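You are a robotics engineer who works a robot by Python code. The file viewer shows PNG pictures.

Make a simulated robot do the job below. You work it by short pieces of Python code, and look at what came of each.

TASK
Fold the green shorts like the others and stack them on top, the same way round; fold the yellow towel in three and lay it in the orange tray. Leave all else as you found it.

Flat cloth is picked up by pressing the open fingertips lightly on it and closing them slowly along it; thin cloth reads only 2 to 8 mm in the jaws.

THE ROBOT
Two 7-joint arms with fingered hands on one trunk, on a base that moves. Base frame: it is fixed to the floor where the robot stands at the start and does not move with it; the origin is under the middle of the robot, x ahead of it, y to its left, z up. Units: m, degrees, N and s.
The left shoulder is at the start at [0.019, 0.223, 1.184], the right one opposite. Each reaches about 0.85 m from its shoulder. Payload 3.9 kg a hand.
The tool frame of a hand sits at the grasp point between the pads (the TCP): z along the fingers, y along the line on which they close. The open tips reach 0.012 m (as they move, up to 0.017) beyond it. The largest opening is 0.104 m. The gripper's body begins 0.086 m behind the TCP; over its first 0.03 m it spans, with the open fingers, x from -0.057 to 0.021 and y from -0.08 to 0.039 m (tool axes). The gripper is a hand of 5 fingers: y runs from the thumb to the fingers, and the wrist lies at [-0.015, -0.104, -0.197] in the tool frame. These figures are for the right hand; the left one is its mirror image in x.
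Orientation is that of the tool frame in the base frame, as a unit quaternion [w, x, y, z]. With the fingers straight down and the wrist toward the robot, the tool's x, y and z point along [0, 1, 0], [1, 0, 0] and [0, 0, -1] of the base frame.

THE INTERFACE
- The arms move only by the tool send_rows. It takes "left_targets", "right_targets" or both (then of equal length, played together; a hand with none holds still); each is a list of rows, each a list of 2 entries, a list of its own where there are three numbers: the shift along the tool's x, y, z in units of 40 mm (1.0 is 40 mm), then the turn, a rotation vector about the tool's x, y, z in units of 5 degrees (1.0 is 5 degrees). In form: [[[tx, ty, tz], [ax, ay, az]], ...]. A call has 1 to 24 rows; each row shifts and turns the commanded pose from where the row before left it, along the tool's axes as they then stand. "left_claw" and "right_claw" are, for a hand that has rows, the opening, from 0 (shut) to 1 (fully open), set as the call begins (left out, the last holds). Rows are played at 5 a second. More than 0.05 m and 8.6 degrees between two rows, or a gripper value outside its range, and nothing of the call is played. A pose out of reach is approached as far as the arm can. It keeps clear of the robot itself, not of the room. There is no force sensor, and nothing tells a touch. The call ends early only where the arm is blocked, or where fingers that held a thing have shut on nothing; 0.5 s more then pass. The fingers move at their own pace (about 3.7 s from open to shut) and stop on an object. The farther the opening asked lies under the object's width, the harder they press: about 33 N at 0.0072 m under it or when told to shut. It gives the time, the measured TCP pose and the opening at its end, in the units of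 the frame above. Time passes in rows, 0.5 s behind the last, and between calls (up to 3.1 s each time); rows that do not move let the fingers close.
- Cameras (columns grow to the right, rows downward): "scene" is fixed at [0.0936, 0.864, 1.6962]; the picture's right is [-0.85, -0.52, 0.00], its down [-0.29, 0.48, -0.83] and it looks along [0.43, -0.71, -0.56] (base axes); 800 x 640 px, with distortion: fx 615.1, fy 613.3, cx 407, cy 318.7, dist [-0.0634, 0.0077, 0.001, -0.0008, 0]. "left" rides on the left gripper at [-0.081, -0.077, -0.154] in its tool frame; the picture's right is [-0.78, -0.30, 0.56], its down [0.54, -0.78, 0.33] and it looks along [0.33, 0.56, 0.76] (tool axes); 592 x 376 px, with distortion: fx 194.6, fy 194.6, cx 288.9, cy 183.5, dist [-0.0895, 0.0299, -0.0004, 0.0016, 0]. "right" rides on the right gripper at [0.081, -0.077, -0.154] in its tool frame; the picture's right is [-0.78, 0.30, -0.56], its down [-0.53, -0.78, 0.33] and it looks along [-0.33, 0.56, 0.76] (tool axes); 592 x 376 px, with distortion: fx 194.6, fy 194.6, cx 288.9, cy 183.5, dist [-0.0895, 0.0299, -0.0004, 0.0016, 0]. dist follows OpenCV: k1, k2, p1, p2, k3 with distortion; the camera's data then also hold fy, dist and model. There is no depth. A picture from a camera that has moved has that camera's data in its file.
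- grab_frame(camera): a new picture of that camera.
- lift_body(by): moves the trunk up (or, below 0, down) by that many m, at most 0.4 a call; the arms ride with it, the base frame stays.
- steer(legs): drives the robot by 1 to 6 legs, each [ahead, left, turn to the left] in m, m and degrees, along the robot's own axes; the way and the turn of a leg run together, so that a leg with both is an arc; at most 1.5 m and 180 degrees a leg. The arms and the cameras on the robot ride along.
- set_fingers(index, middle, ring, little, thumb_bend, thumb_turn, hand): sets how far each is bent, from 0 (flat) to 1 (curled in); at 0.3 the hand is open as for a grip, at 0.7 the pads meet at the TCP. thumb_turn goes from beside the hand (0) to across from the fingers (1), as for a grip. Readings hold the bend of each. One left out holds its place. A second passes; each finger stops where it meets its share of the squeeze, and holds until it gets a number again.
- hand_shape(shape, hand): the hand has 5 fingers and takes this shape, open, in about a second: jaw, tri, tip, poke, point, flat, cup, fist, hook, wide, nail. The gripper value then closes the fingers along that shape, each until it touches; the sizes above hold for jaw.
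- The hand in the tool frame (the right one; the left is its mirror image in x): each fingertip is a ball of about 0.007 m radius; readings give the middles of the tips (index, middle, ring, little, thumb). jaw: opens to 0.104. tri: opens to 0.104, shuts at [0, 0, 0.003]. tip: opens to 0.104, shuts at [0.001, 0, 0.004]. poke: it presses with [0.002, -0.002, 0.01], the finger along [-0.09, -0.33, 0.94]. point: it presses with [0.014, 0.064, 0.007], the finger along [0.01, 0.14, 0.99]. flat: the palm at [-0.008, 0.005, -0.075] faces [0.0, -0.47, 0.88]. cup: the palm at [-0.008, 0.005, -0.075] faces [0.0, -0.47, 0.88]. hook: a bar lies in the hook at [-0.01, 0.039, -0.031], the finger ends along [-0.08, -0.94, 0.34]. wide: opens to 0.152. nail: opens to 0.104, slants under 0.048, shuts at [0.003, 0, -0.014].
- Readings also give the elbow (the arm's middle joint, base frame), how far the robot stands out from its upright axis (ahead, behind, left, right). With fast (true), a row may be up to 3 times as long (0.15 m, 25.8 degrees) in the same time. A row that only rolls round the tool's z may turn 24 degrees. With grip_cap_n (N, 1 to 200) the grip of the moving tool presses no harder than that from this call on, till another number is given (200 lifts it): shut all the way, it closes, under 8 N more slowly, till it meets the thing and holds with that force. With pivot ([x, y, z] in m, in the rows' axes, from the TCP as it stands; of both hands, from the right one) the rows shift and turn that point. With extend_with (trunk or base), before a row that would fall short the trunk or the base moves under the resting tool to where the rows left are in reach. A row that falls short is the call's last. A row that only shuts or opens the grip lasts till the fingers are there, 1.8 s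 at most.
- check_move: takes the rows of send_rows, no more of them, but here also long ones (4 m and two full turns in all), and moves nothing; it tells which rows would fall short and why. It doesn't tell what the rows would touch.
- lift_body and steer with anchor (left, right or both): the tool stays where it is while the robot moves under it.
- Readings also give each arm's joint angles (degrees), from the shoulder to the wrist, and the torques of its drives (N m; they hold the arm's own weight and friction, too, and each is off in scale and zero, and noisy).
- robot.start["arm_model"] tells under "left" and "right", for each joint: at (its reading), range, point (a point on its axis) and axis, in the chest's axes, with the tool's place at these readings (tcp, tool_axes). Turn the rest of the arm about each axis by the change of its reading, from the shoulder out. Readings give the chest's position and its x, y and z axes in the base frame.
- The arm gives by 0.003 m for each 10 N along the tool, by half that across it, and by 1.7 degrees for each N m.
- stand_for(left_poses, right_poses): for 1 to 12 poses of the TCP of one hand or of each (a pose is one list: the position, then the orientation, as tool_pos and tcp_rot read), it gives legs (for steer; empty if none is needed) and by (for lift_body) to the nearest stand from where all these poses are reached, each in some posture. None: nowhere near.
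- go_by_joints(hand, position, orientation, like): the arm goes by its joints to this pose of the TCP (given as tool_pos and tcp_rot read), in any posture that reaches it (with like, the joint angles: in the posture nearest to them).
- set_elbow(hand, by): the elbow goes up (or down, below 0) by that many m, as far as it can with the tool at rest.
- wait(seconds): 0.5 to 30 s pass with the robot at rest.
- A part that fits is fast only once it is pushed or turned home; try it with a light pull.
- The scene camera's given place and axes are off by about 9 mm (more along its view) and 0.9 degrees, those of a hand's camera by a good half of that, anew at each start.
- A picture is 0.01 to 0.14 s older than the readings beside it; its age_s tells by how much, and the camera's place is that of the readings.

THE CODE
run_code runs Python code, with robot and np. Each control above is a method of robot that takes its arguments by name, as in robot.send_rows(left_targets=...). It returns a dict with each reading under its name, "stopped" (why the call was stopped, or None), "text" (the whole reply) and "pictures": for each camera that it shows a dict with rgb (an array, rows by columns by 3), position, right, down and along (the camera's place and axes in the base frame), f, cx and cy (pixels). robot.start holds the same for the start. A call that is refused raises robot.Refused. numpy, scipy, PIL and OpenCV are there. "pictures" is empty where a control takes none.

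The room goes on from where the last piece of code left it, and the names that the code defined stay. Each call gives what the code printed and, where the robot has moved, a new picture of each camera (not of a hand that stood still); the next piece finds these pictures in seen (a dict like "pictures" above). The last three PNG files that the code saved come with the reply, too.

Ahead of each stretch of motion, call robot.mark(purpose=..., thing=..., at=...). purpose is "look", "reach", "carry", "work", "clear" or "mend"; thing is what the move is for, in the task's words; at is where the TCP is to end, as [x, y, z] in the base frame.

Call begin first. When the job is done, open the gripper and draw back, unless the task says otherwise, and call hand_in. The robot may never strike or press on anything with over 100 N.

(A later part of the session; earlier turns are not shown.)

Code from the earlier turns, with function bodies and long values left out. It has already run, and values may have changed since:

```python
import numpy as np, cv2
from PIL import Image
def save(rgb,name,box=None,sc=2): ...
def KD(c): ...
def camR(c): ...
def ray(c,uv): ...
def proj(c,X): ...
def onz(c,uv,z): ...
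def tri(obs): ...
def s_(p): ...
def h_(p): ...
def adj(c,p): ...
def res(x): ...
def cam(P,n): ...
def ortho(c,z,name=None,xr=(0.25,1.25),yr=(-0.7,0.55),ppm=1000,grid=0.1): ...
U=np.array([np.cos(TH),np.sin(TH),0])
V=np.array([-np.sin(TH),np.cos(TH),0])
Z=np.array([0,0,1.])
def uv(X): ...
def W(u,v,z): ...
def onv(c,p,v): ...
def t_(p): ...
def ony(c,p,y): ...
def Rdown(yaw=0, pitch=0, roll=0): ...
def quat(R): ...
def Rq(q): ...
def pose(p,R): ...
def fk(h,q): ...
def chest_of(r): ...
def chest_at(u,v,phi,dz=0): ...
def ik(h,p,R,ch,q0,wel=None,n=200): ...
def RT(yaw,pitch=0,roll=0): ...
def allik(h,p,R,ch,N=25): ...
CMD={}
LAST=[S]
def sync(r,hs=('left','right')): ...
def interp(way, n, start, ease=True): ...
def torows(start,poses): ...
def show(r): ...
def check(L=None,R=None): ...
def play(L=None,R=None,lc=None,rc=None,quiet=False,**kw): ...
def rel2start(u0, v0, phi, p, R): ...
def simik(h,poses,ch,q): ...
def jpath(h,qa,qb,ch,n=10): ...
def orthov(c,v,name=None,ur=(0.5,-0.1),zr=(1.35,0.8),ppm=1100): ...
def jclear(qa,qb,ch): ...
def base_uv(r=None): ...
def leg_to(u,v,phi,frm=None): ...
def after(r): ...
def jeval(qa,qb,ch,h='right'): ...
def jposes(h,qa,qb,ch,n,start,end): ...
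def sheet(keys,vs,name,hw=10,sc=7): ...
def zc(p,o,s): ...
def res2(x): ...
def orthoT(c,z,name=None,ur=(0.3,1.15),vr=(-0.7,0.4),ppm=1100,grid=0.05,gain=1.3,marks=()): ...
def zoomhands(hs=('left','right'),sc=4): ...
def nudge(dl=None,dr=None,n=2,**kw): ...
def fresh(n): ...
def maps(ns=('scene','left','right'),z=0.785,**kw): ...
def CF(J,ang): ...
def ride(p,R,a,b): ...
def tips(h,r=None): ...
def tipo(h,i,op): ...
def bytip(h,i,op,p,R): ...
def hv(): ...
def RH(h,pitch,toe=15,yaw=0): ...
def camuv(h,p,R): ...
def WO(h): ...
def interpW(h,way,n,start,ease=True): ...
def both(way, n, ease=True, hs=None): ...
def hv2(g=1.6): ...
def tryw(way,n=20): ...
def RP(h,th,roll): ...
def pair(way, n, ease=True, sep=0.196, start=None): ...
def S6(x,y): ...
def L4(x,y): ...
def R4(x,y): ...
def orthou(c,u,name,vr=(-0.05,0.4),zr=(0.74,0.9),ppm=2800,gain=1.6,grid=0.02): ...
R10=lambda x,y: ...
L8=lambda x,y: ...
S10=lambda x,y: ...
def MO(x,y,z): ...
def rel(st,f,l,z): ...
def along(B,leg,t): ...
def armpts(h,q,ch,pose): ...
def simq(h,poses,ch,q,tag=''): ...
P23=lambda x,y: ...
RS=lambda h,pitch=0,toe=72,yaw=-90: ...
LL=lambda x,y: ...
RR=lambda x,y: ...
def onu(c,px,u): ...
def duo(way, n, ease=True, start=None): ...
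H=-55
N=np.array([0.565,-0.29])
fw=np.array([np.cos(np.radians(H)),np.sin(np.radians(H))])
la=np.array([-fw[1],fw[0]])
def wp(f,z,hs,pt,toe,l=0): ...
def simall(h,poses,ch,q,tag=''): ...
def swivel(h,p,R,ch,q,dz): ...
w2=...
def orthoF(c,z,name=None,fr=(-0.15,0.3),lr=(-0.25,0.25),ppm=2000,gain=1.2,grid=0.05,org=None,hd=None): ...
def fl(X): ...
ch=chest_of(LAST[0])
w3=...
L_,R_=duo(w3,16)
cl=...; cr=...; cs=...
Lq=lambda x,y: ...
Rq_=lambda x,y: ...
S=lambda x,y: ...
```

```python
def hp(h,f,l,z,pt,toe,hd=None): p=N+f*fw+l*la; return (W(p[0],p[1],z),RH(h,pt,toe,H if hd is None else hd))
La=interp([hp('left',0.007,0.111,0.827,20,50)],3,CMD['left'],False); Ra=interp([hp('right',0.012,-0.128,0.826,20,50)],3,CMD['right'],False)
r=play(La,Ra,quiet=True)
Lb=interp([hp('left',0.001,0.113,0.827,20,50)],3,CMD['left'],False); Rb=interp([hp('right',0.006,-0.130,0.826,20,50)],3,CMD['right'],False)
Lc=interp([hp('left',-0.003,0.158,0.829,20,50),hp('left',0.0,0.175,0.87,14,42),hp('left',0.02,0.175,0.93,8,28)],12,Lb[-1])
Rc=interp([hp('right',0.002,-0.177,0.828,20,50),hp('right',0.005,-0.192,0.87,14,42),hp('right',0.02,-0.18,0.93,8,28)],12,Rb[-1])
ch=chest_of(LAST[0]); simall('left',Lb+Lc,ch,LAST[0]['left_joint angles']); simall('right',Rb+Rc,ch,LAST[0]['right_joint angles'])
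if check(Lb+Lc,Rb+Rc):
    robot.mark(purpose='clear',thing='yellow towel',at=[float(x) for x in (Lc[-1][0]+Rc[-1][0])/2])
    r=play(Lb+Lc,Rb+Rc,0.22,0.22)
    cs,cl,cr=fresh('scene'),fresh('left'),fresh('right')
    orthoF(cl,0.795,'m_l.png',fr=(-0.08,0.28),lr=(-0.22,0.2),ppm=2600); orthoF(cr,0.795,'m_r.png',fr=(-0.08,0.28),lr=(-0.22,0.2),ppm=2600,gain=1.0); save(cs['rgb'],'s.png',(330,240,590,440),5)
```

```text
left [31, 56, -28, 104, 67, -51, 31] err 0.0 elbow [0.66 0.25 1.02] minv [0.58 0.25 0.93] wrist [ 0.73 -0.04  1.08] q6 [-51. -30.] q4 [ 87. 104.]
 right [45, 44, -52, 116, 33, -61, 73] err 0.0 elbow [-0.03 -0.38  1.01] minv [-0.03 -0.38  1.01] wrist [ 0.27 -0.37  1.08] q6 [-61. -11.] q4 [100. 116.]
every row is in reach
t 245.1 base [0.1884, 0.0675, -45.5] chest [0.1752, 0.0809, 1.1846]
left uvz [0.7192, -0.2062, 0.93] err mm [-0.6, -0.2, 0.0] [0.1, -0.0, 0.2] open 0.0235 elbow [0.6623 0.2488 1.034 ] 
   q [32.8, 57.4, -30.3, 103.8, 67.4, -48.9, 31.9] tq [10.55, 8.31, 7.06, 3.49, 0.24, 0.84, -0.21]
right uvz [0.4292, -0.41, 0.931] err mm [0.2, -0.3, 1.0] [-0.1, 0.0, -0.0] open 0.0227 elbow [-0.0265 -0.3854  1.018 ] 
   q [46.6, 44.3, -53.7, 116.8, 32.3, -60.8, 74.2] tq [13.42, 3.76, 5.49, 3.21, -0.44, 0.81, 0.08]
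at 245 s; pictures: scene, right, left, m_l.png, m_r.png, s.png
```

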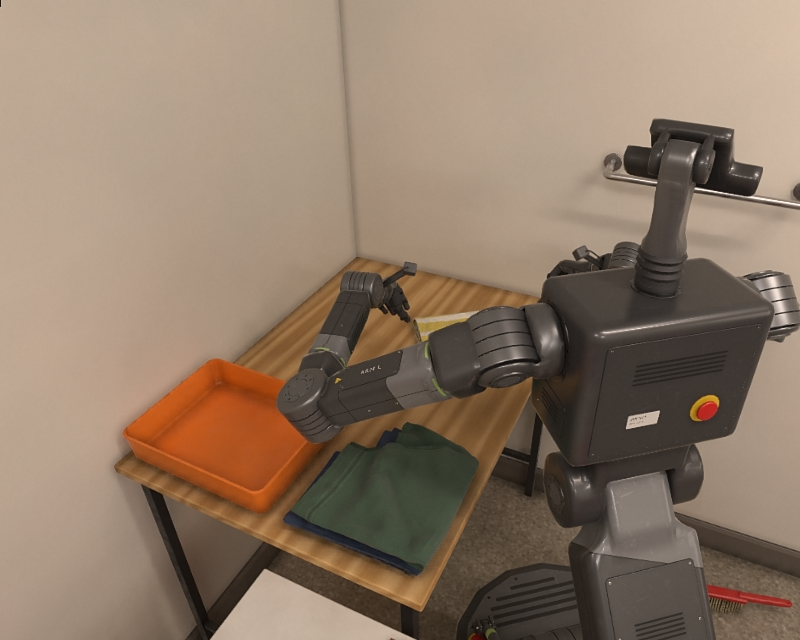

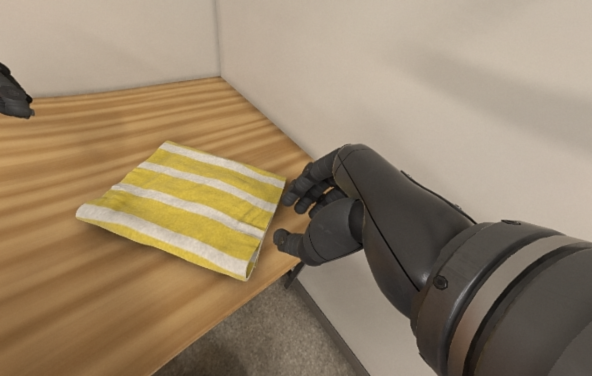

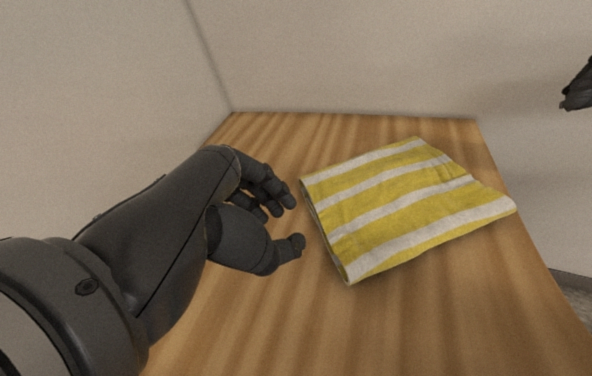

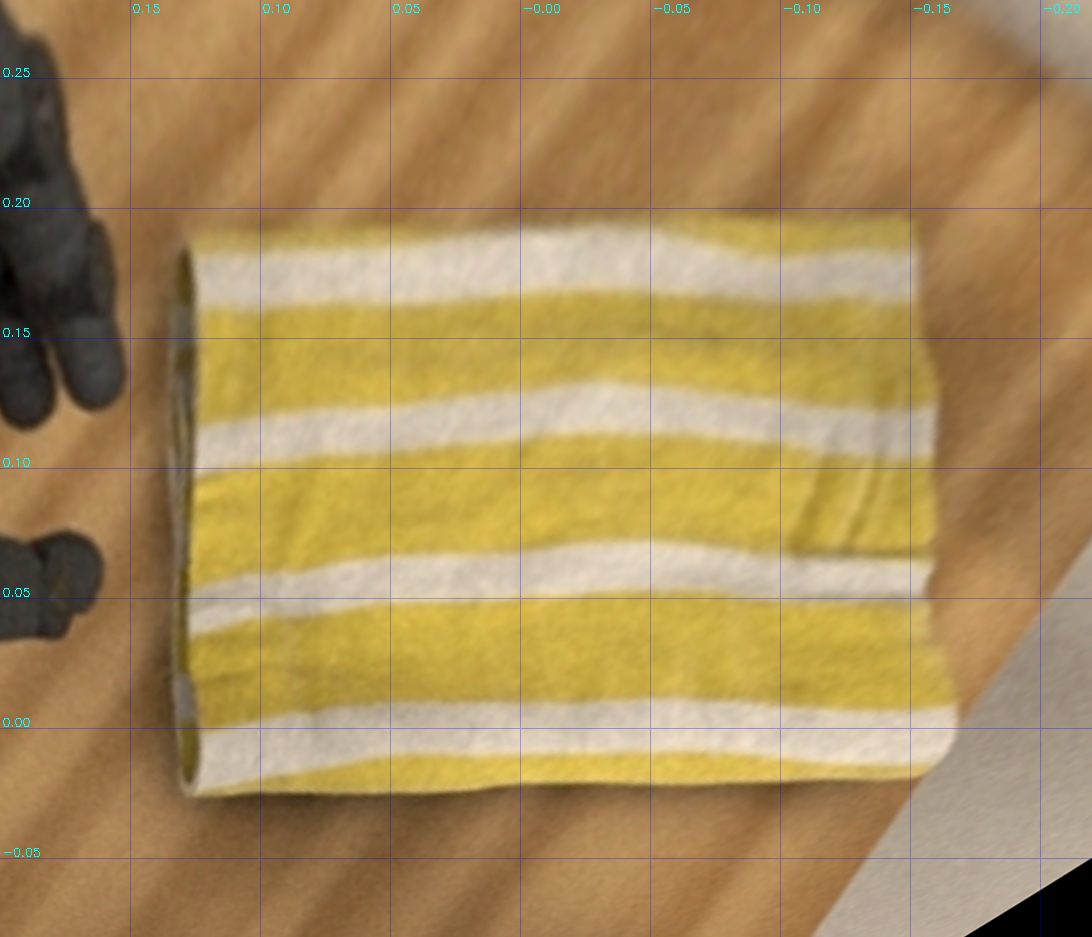

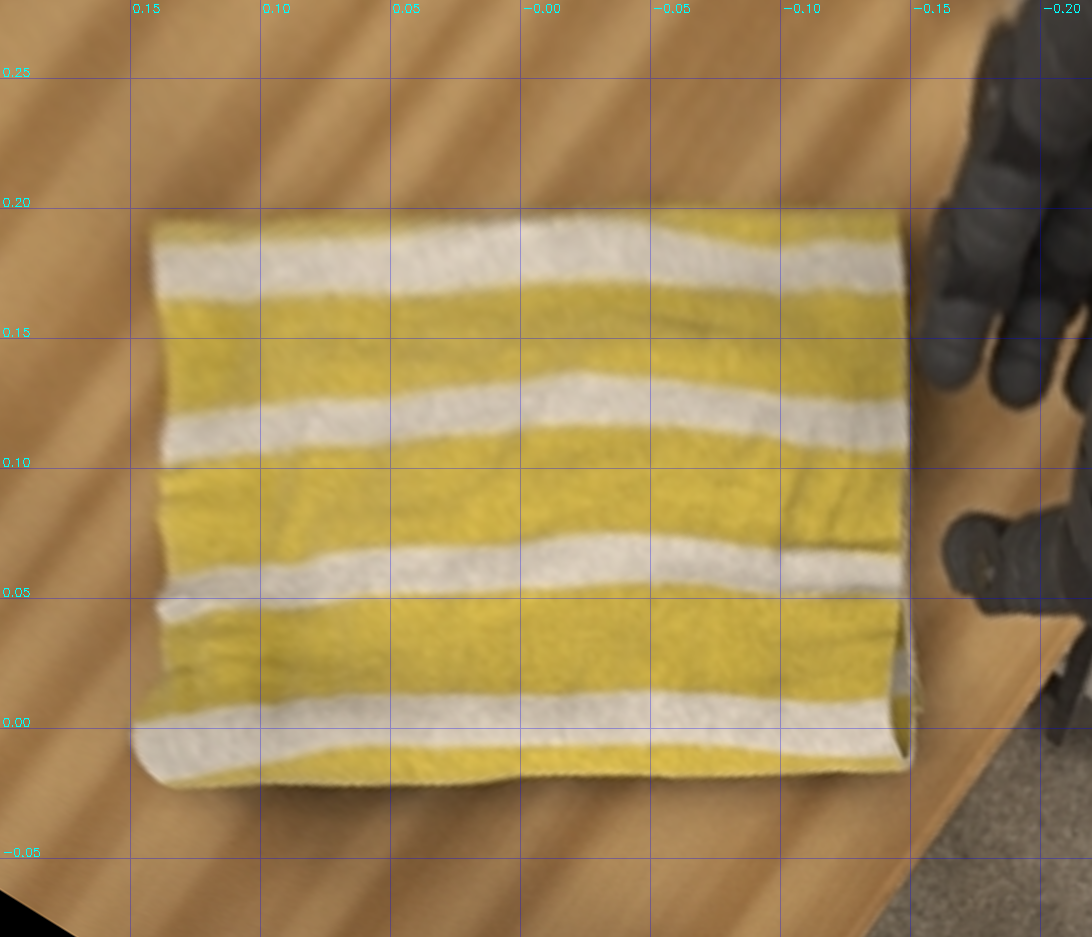

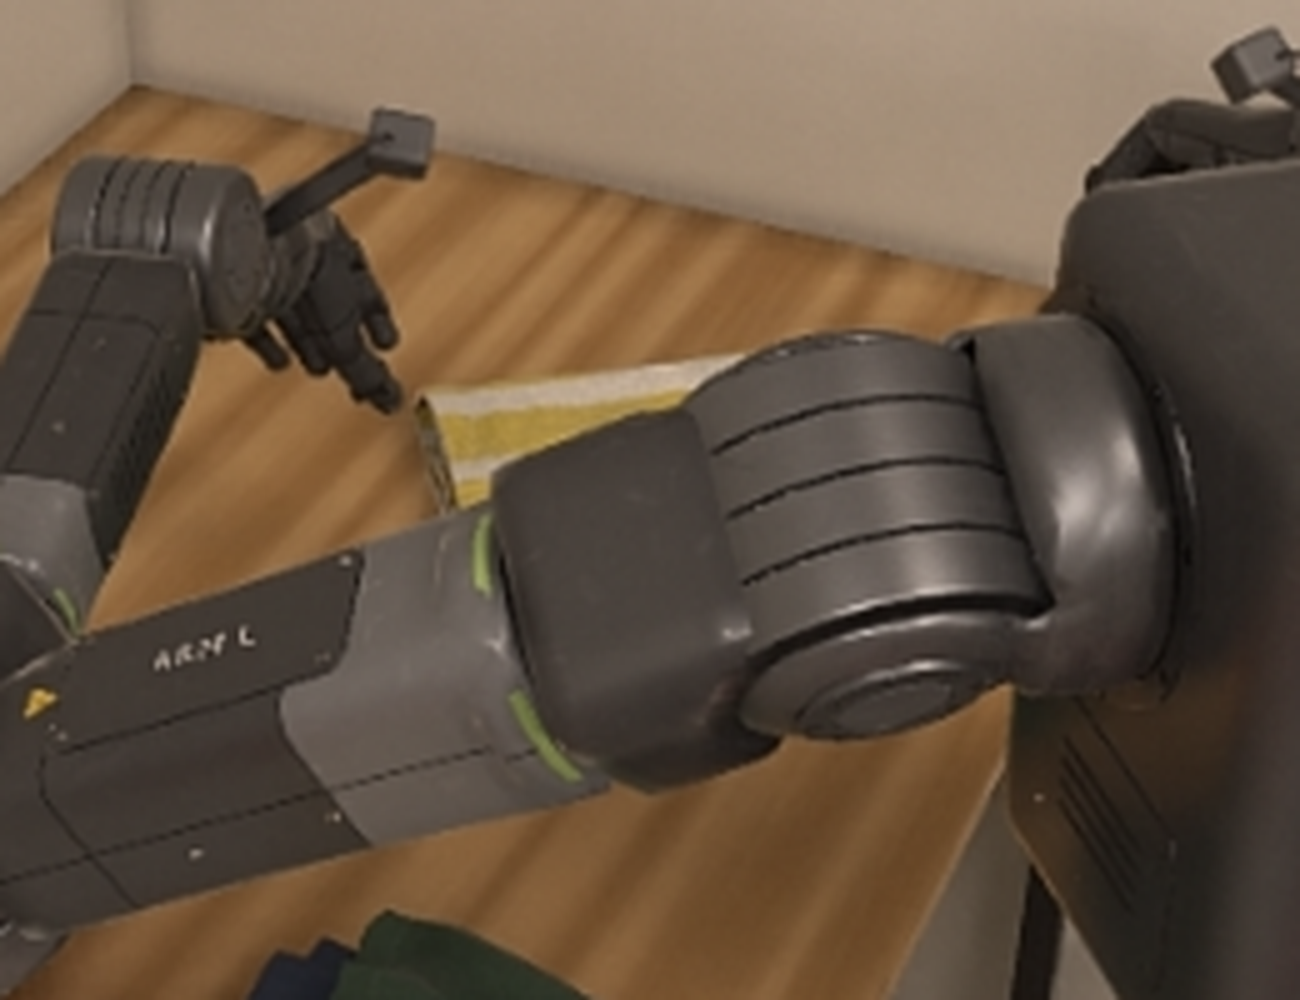

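```python
def orthoS(c,l,name=None,fr=(-0.05,0.22),zr=(0.765,0.835),ppm=5000,gain=1.5,grid=0.02):
    fs=np.arange(fr[0],fr[1],1/ppm); zs=np.arange(zr[1],zr[0],-1/ppm); X,Zz=np.meshgrid(fs,zs)
    P=N+X.ravel()[:,None]*fw+l*la; Wd=P[:,:1]*U+P[:,1:]*V+Zz.ravel()[:,None]*Z
    p=proj(c,Wd); im=cv2.remap(np.asarray(c['rgb']).astype(np.uint8),p[:,0].reshape(X.shape).astype(np.float32),p[:,1].reshape(X.shape).astype(np.float32),cv2.INTER_CUBIC)
    im=np.ascontiguousarray(np.clip(im*gain,0,255).astype(np.uint8))
    for g in np.arange(np.ceil(fr[0]/grid)*grid,fr[1],grid):
        r=int(round((g-fr[0])*ppm)); cv2.line(im,(r,0),(r,20),(0,0,255),1); cv2.putText(im,'%.2f'%g,(r+2,14),0,0.45,(0,255,255),1)
    return im
save(np.clip(cl['rgb']*1.7,0,255),'l.png',(280,160,380,295),8); save(np.clip(cr['rgb']*1.2,0,255),'r.png',(215,160,315,295),8)
Image.fromarray(np.vstack([orthoS(cl,0.13,gain=1.8,zr=(0.74,0.86)),orthoS(cr,-0.15,gain=1.2,zr=(0.74,0.86))])).save('f.png')
print(fl(cl['position']),fl(cr['position']))
for nm,(f,l) in dict(P3=(-0.022,0.13),P4=(0.19,0.13),P1=(-0.016,-0.15),P2=(0.195,-0.148)).items(): print(nm,np.round(N+f*fw+l*la,3))
```

```text
[-0.0752  0.1738  1.0892] [-0.0805 -0.1815  1.0942]
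P3 [ 0.659 -0.197]
P4 [ 0.78  -0.371]
P1 [ 0.433 -0.363]
P2 [ 0.556 -0.535]
at 245 s; pictures: l.png, r.png, f.png
```

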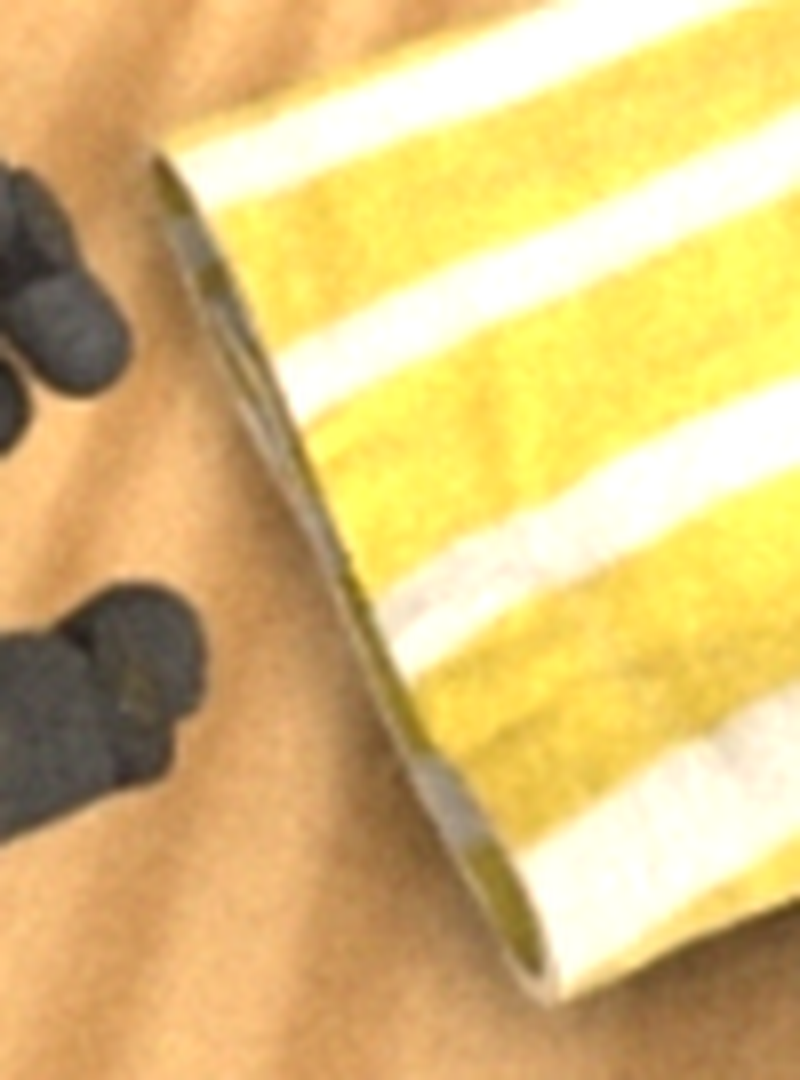

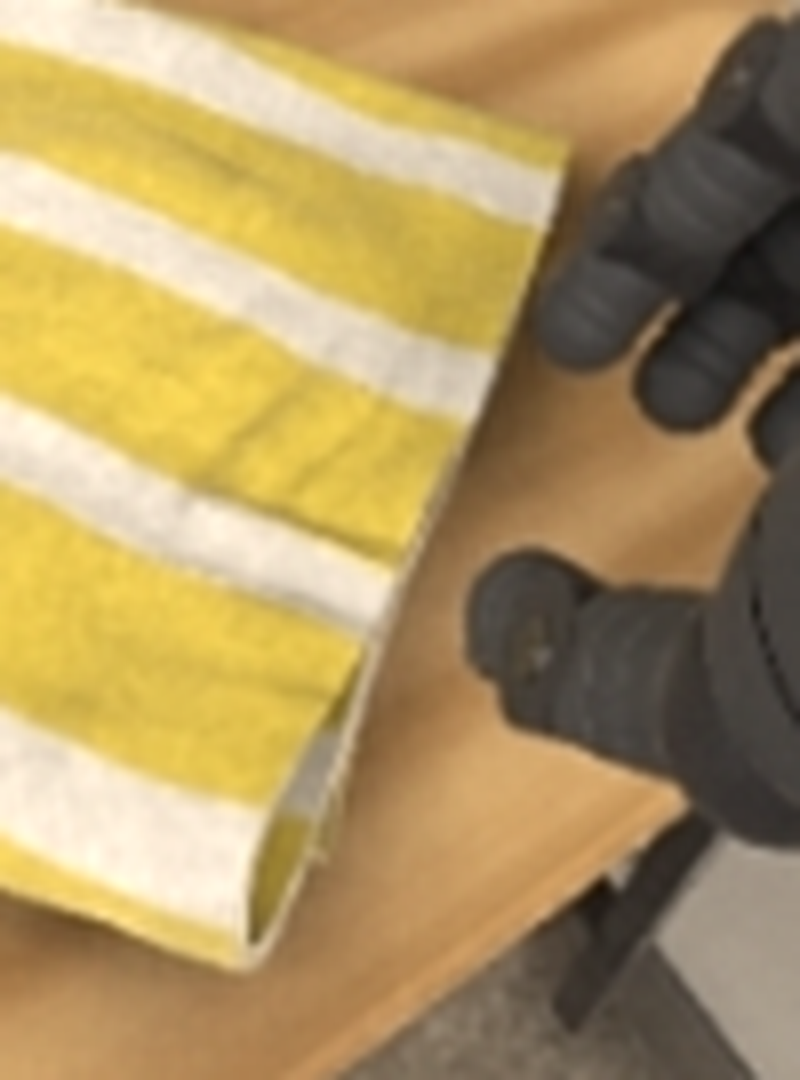

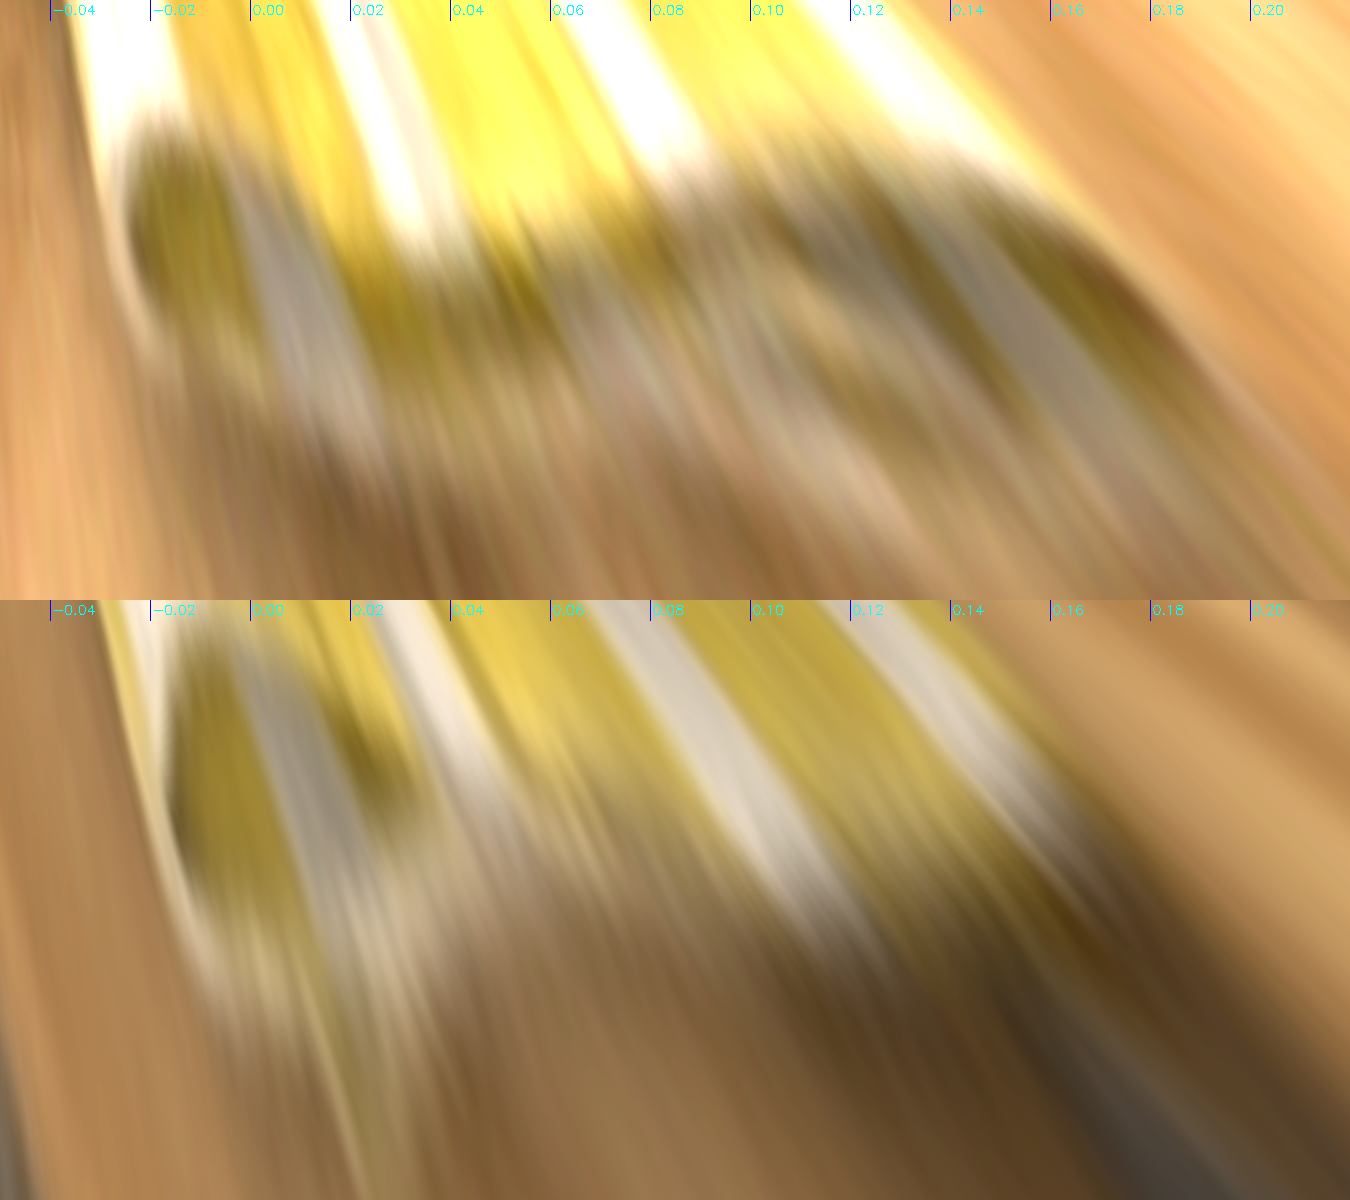

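```python
def tp(h,f,l,z,pt,inw):
    p=N+f*fw+l*la; return (W(p[0],p[1],z),RT(H+(inw if h=='right' else -inw),pt))
def thumb_at(h,f,l,z,pt,inw,op):
    p=N+f*fw+l*la; return bytip(h,4,op,(p[0],p[1],z),RT(H+(inw if h=='right' else -inw),pt))
EL={'left':0.127,'right':-0.146}; SG={'left':1,'right':-1}
ch=chest_of(LAST[0])
for h in ('left','right'):
    s=SG[h]; q=LAST[0][h+'_joint angles']
    pre=thumb_at(h,-0.012,EL[h]+s*0.03,0.802,44,70,0.035); ins=thumb_at(h,0.003,EL[h]-s*0.014,0.799,44,70,0.035)
    print(h,'pre',fl(pre[0]),'ins',fl(ins[0]))
    A=interp([tp(h,0.0,EL[h]+s*0.025,0.87,32,50),pre],14,CMD[h]); q=simall(h,A,ch,q,'pre')
    Bq=interp([ins],4,A[-1]); q=simall(h,Bq,ch,q,'ins')
    l0=fl(ins[0])[1]
    Cq=interp([tp(h,0.03,l0,0.89,40,65),tp(h,0.1,l0,0.965,36,55),tp(h,0.195,l0,1.005,32,45)],14,Bq[-1]); q=simall(h,Cq,ch,q,'top')
    Dq=interp([tp(h,0.19,l0,0.98,32,46),tp(h,0.11,l0,0.945,36,54),tp(h,0.04,l0,0.88,40,65),tp(h,0.005,l0,0.82,44,70)],14,Cq[-1]); q=simall(h,Dq,ch,q,'back')
```

```text
left pre [-0.0066  0.1423  0.8216] ins [0.0084 0.0983 0.8186]
pre left [26, 35, -18, 63, 122, -75, -95] err 0.0 elbow [0.61 0.18 0.94] minv [0.61 0.18 0.94] wrist [ 0.81 -0.04  0.89] q6 [-75. -36.] q4 [ 63. 104.]
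ins left [28, 31, -20, 64, 119, -70, -93] err 0.0 elbow [0.6  0.16 0.94] minv [0.6  0.16 0.94] wrist [ 0.78 -0.08  0.89] q6 [-74. -70.] q4 [64. 64.]
top left [62, 28, -35, 59, 91, -52, -48] err 0.0 elbow [0.66 0.05 1.05] minv [0.66 0.05 1.05] wrist [ 0.81 -0.21  1.12] q6 [-68. -52.] q4 [59. 79.]
back left [27, 31, -19, 66, 118, -70, -93] err 0.0 elbow [0.6  0.16 0.93] minv [0.66 0.05 1.04] wrist [ 0.78 -0.07  0.89] q6 [-70. -51.] q4 [59. 75.]
right pre [-0.0066 -0.1613  0.8216] ins [ 0.0084 -0.1173  0.8186]
pre right [57, 48, -94, 86, 18, 29, 41] err 0.0 elbow [-0.03 -0.4   1.05] minv [-0.03 -0.4   1.05] wrist [ 0.23 -0.45  0.89] q6 [-57.  29.] q4 [ 86. 117.]
ins right [57, 41, -93, 82, 19, 26, 41] err 0.0 elbow [ 0.01 -0.4   1.04] minv [-0.02 -0.4   1.05] wrist [ 0.27 -0.43  0.89] q6 [26. 28.] q4 [82. 85.]
top right [101, 27, -120, 72, 38, 2, 68] err 0.0 elbow [ 0.11 -0.42  1.22] minv [ 0.04 -0.43  1.16] wrist [ 0.39 -0.5   1.12] q6 [-0. 23.] q4 [72. 93.]
back right [58, 41, -94, 83, 21, 25, 39] err 0.0 elbow [ 0.01 -0.4   1.04] minv [ 0.06 -0.43  1.15] wrist [ 0.27 -0.43  0.89] q6 [ 0. 25.] q4 [72. 90.]
at 245 s; pictures: none, as the robot has not moved
```

```python
INW={'left':70,'right':66}; P={}
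for h in ('left','right'):
    s=SG[h]; pre=thumb_at(h,-0.012,EL[h]+s*0.028,0.803,44,INW[h],0.035)
    P[h]=interp([tp(h,0.0,EL[h]+s*0.025,0.87,32,48),pre],14,CMD[h])
if check(P['left'],P['right']):
    robot.mark(purpose='mend',thing='yellow towel',at=[float(x) for x in W(*wp(0.005,0.82,0,0,0,-0.01)[:3])])
    r=play(P['left'],P['right'],0.34,0.34)
    cs,cl,cr=fresh('scene'),fresh('left'),fresh('right')
    save(np.clip(cl['rgb']*1.5,0,255),'l.png',(240,130,440,330),5.5); save(np.clip(cr['rgb']*1.1,0,255),'r.png',(140,130,340,330),5.5)
    Image.fromarray(np.vstack([orthoS(cl,0.128,gain=1.6,zr=(0.76,0.84)),orthoS(cr,-0.147,gain=1.1,zr=(0.76,0.84))])).save('f.png')
    for h in ('left','right'): print([fl(W(*t)).tolist() for t in tips(h)])
    print(fl(cl['position']),fl(cr['position']))
```

```text
every row is in reach
t 248.6 base [0.1884, 0.0675, -45.6] chest [0.1747, 0.0808, 1.1853]
left uvz [0.6754, -0.2041, 0.8224] err mm [-0.7, -0.1, -0.2] [-0.1, 0.0, 0.2] open 0.034 elbow [0.6099 0.1842 0.949 ] 
   q [26.5, 36.4, -19.9, 63.6, 123.9, -73.1, -95.7] tq [11.19, 8.34, 4.55, 5.63, 1.37, -0.08, -0.16]
right uvz [0.4308, -0.3774, 0.8235] err mm [-0.1, -0.4, 0.9] [0.1, 0.0, -0.2] open 0.0335 elbow [-0.0385 -0.3942  1.039 ] 
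   q [53.0, 48.4, -88.7, 89.3, 21.0, 23.2, 36.8] tq [14.25, 4.46, 5.97, 3.08, 0.38, 0.93, 0.02]
[[-0.0055, 0.1191, 0.8356], [0.0105, 0.1248, 0.8367], [0.0264, 0.1316, 0.8409], [0.0366, 0.1443, 0.8491], [-0.013, 0.1546, 0.8031]]
[[-0.0021, -0.1392, 0.838], [0.0135, -0.1453, 0.8377], [0.0273, -0.1556, 0.8412], [0.0387, -0.1679, 0.8509], [-0.0123, -0.1757, 0.8034]]
[-0.1374  0.2586  0.8806] [-0.1454 -0.2768  0.8821]
at 249 s; pictures: scene, right, left, l.png, r.png, f.png
```

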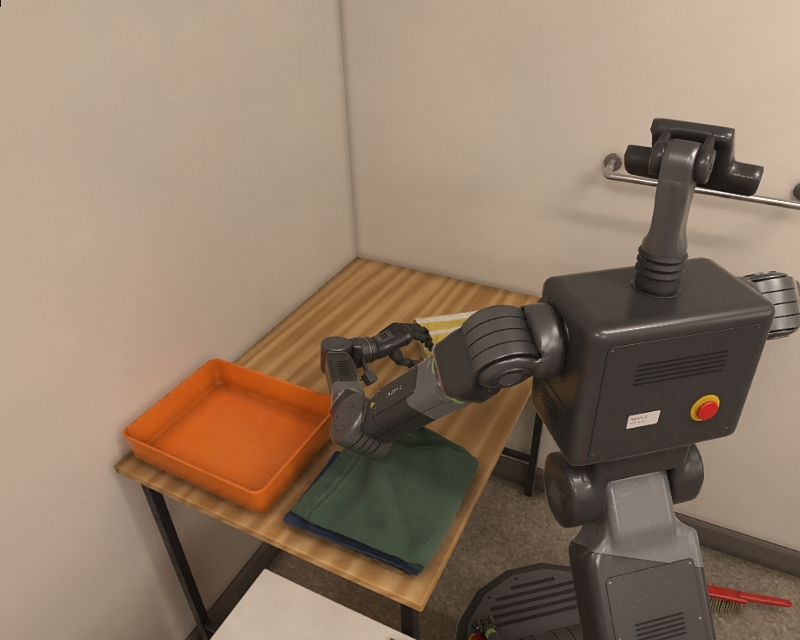

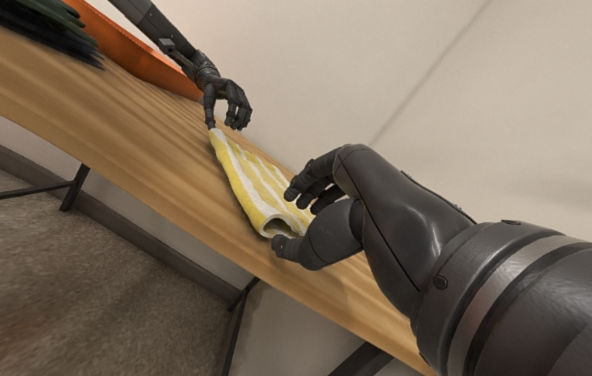

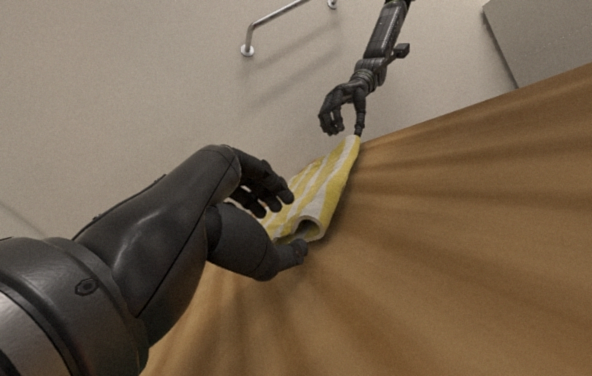

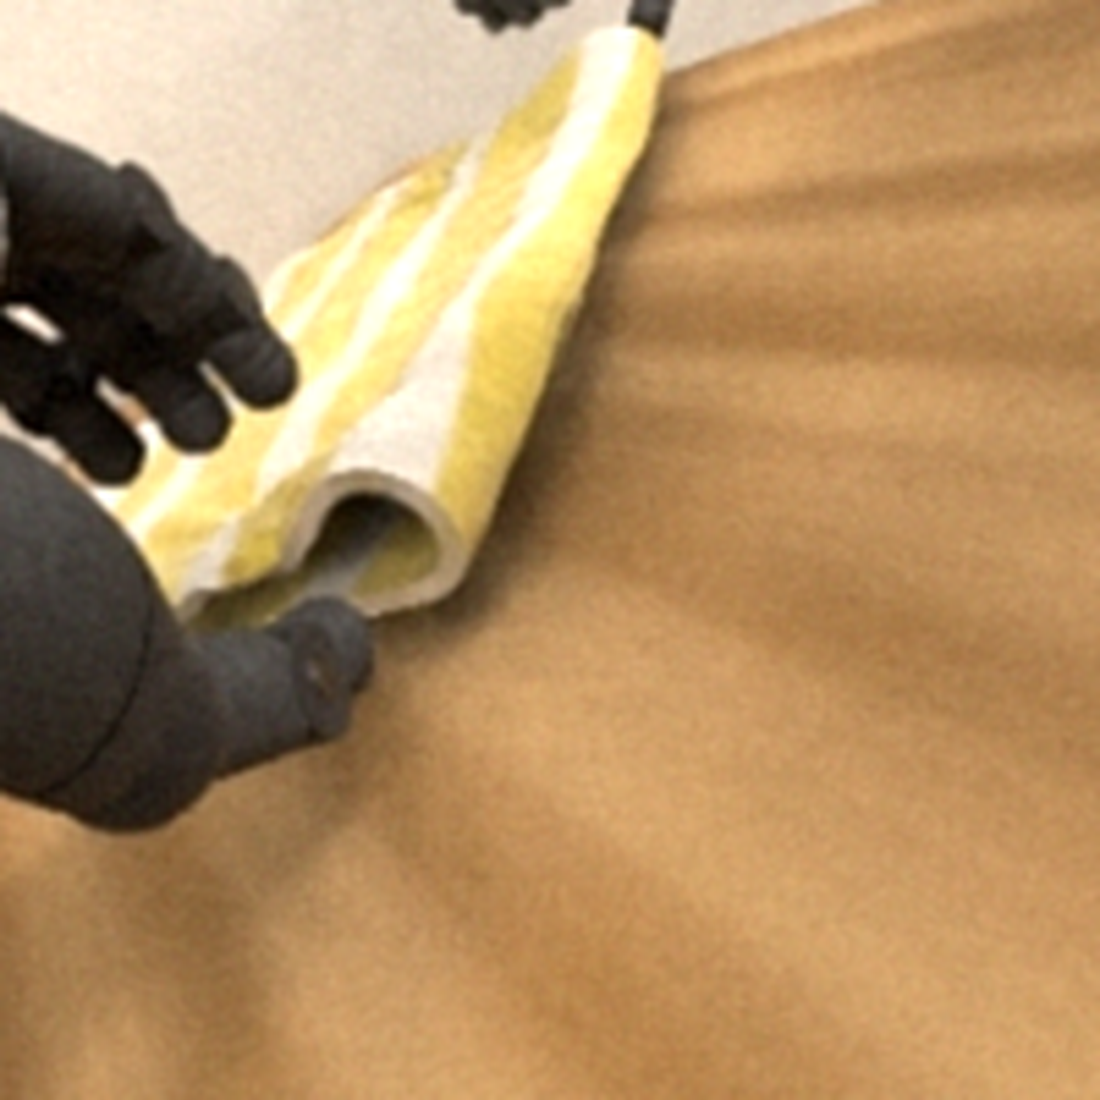

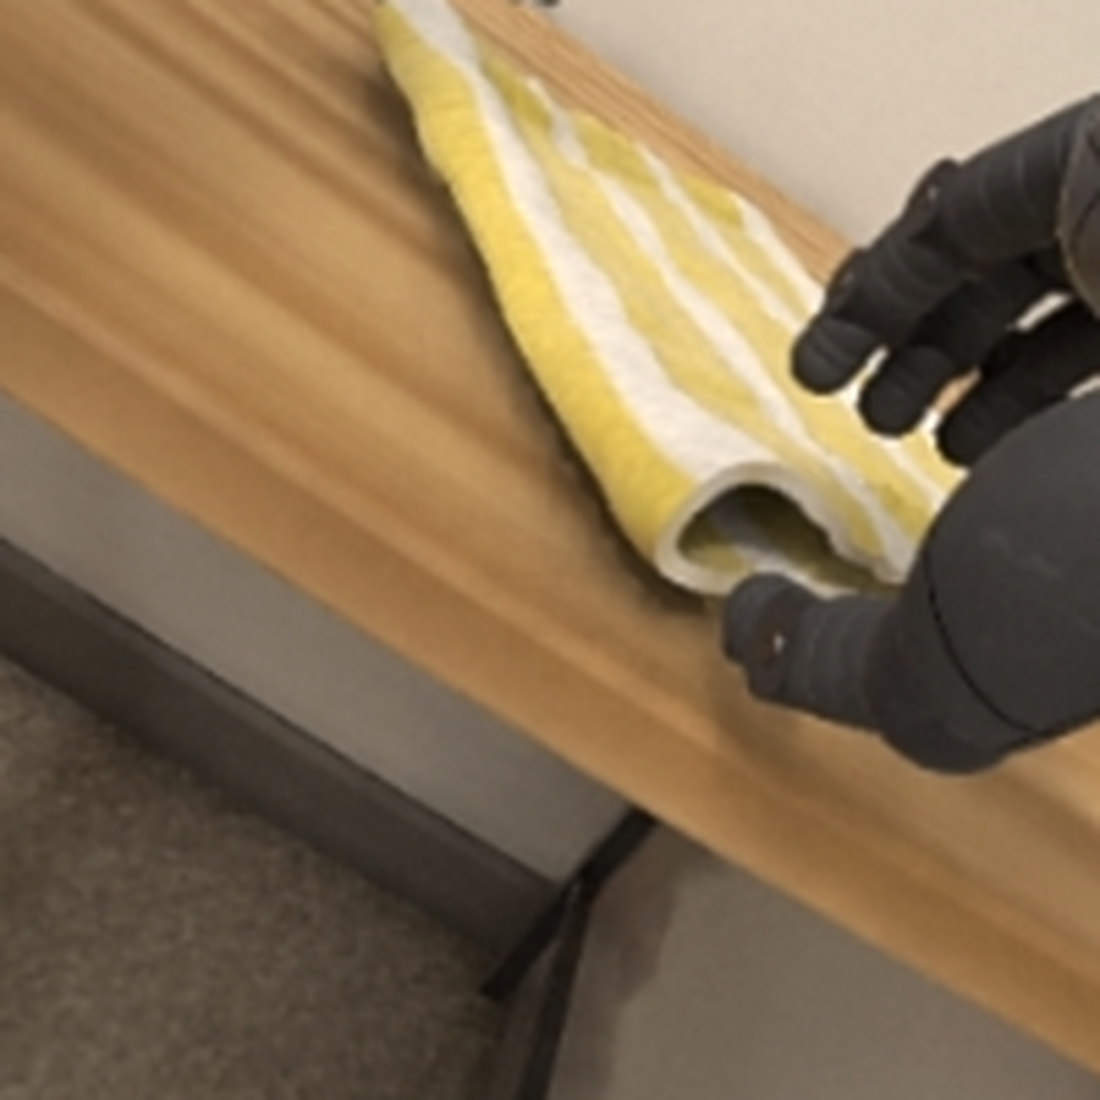

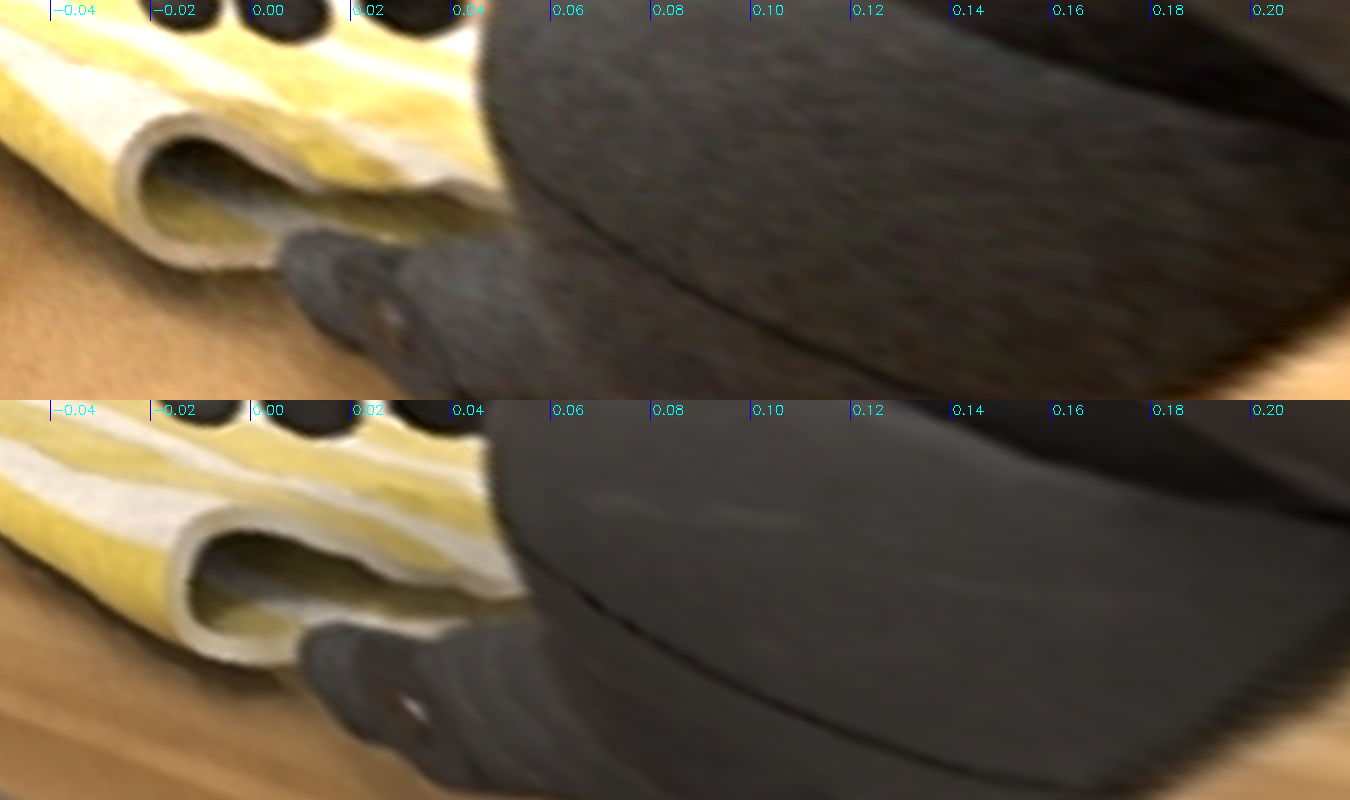

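```python
P['left']=interp([thumb_at('left',-0.0085,0.135,0.802,44,70,0.034),thumb_at('left',-0.001,0.112,0.8012,44,70,0.034)],5,CMD['left'])
P['right']=interp([thumb_at('right',0.0,-0.154,0.8015,44,66,0.034),thumb_at('right',0.009,-0.130,0.8005,44,66,0.034)],5,CMD['right'])
r=play(P['left'],P['right'],quiet=True)
cl,cr=fresh('left'),fresh('right')
a=np.clip(cl['rgb'][150:300,240:400]*1.5,0,255); b=np.clip(cr['rgb'][150:300,180:340]*1.1,0,255); save(np.hstack([a,b]),'in.png',None,4.5)
for h in ('left','right'): print([fl(W(*t)).tolist() for t in tips(h)])
```

```text
[[0.006, 0.0763, 0.8337], [0.0221, 0.0821, 0.8348], [0.038, 0.0888, 0.8389], [0.0482, 0.1015, 0.8471], [-0.0015, 0.1118, 0.8012]]
[[0.0189, -0.0952, 0.8351], [0.0345, -0.1012, 0.8348], [0.0483, -0.1115, 0.8383], [0.0597, -0.1238, 0.848], [0.0088, -0.1316, 0.8005]]
at 250 s; pictures: scene, right, left, in.png
```

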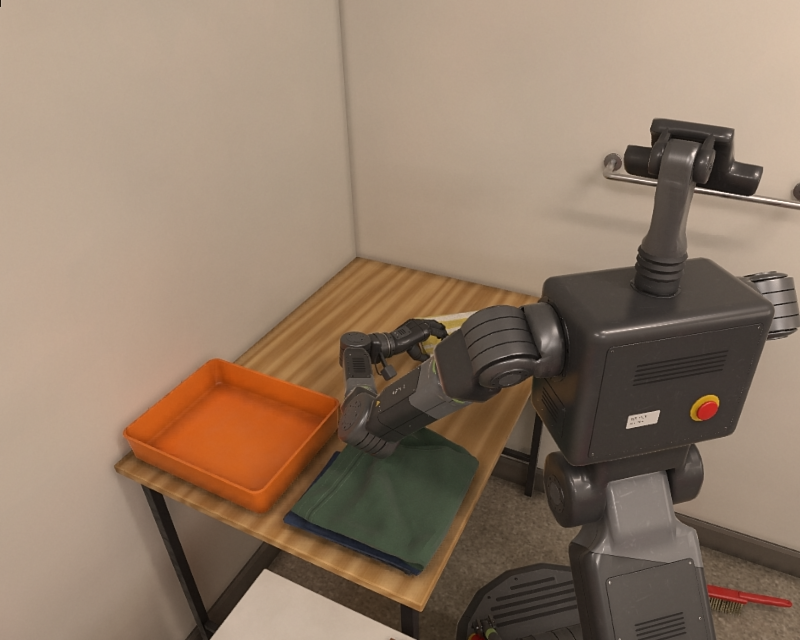

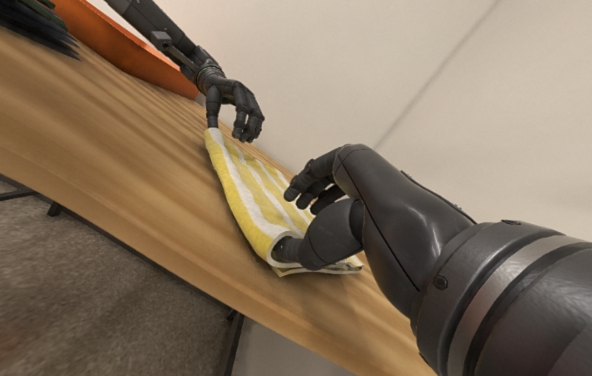

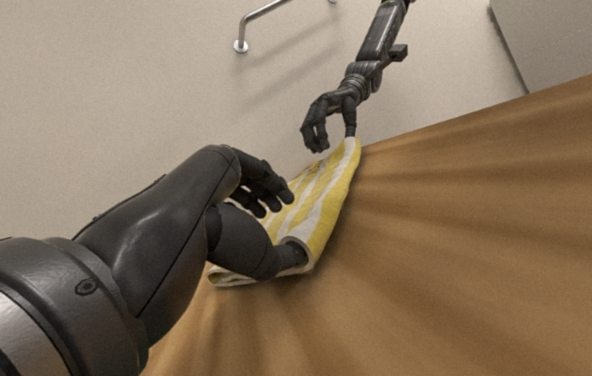

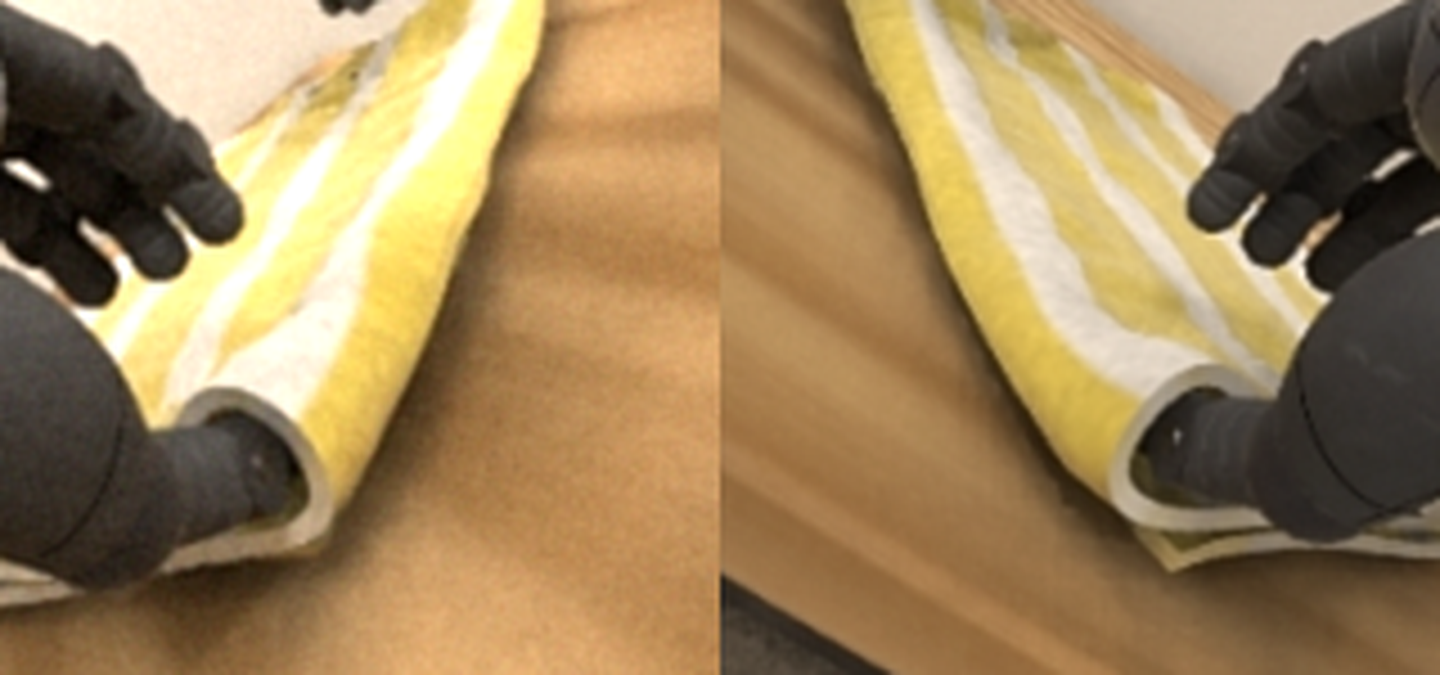

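```python
r=play([CMD['left']]*8,[CMD['right']]*8,0.0,0.0)
cl,cr=fresh('left'),fresh('right')
a=np.clip(cl['rgb'][110:310,200:400]*1.5,0,255); b=np.clip(cr['rgb'][110:310,180:380]*1.1,0,255); save(np.hstack([a,b]),'in.png',None,3.8)
for h in ('left','right'): print(fl(CMD[h][0]),[fl(W(*t)).tolist() for t in tips(h)])
```

```text
t 253.9 base [0.1884, 0.0675, -45.5] chest [0.1752, 0.0804, 1.1849]
left uvz [0.6473, -0.2378, 0.8202] err mm [-0.0, -0.3, -0.3] [0.0, 0.1, 0.2] open 0.0 elbow [0.6033 0.1698 0.942 ] 
   q [27.4, 33.6, -23.1, 66.2, 122.3, -67.9, -93.8] tq [11.8, 6.71, 4.74, 5.62, 1.38, -0.18, -0.22]
right uvz [0.4789, -0.3693, 0.8204] err mm [0.2, -0.2, 0.6] [0.1, 0.0, -0.2] open 0.0 elbow [ 0.0028 -0.3937  1.026 ] 
   q [54.3, 40.9, -88.3, 84.4, 21.0, 20.3, 37.5] tq [15.25, 2.46, 5.32, 3.39, 0.31, 0.99, 0.08]
[0.0042 0.0976 0.8205] [[0.0009, 0.0899, 0.8203], [0.0182, 0.0941, 0.8181], [0.0306, 0.1076, 0.8191], [0.0422, 0.1188, 0.8299], [0.0043, 0.0996, 0.811]]
[ 0.0152 -0.116   0.8198] [[0.0118, -0.1082, 0.8193], [0.0273, -0.1148, 0.8193], [0.0409, -0.1274, 0.8191], [0.0518, -0.1403, 0.8305], [0.0144, -0.1173, 0.813]]
at 254 s; pictures: scene, right, left, in.png
```

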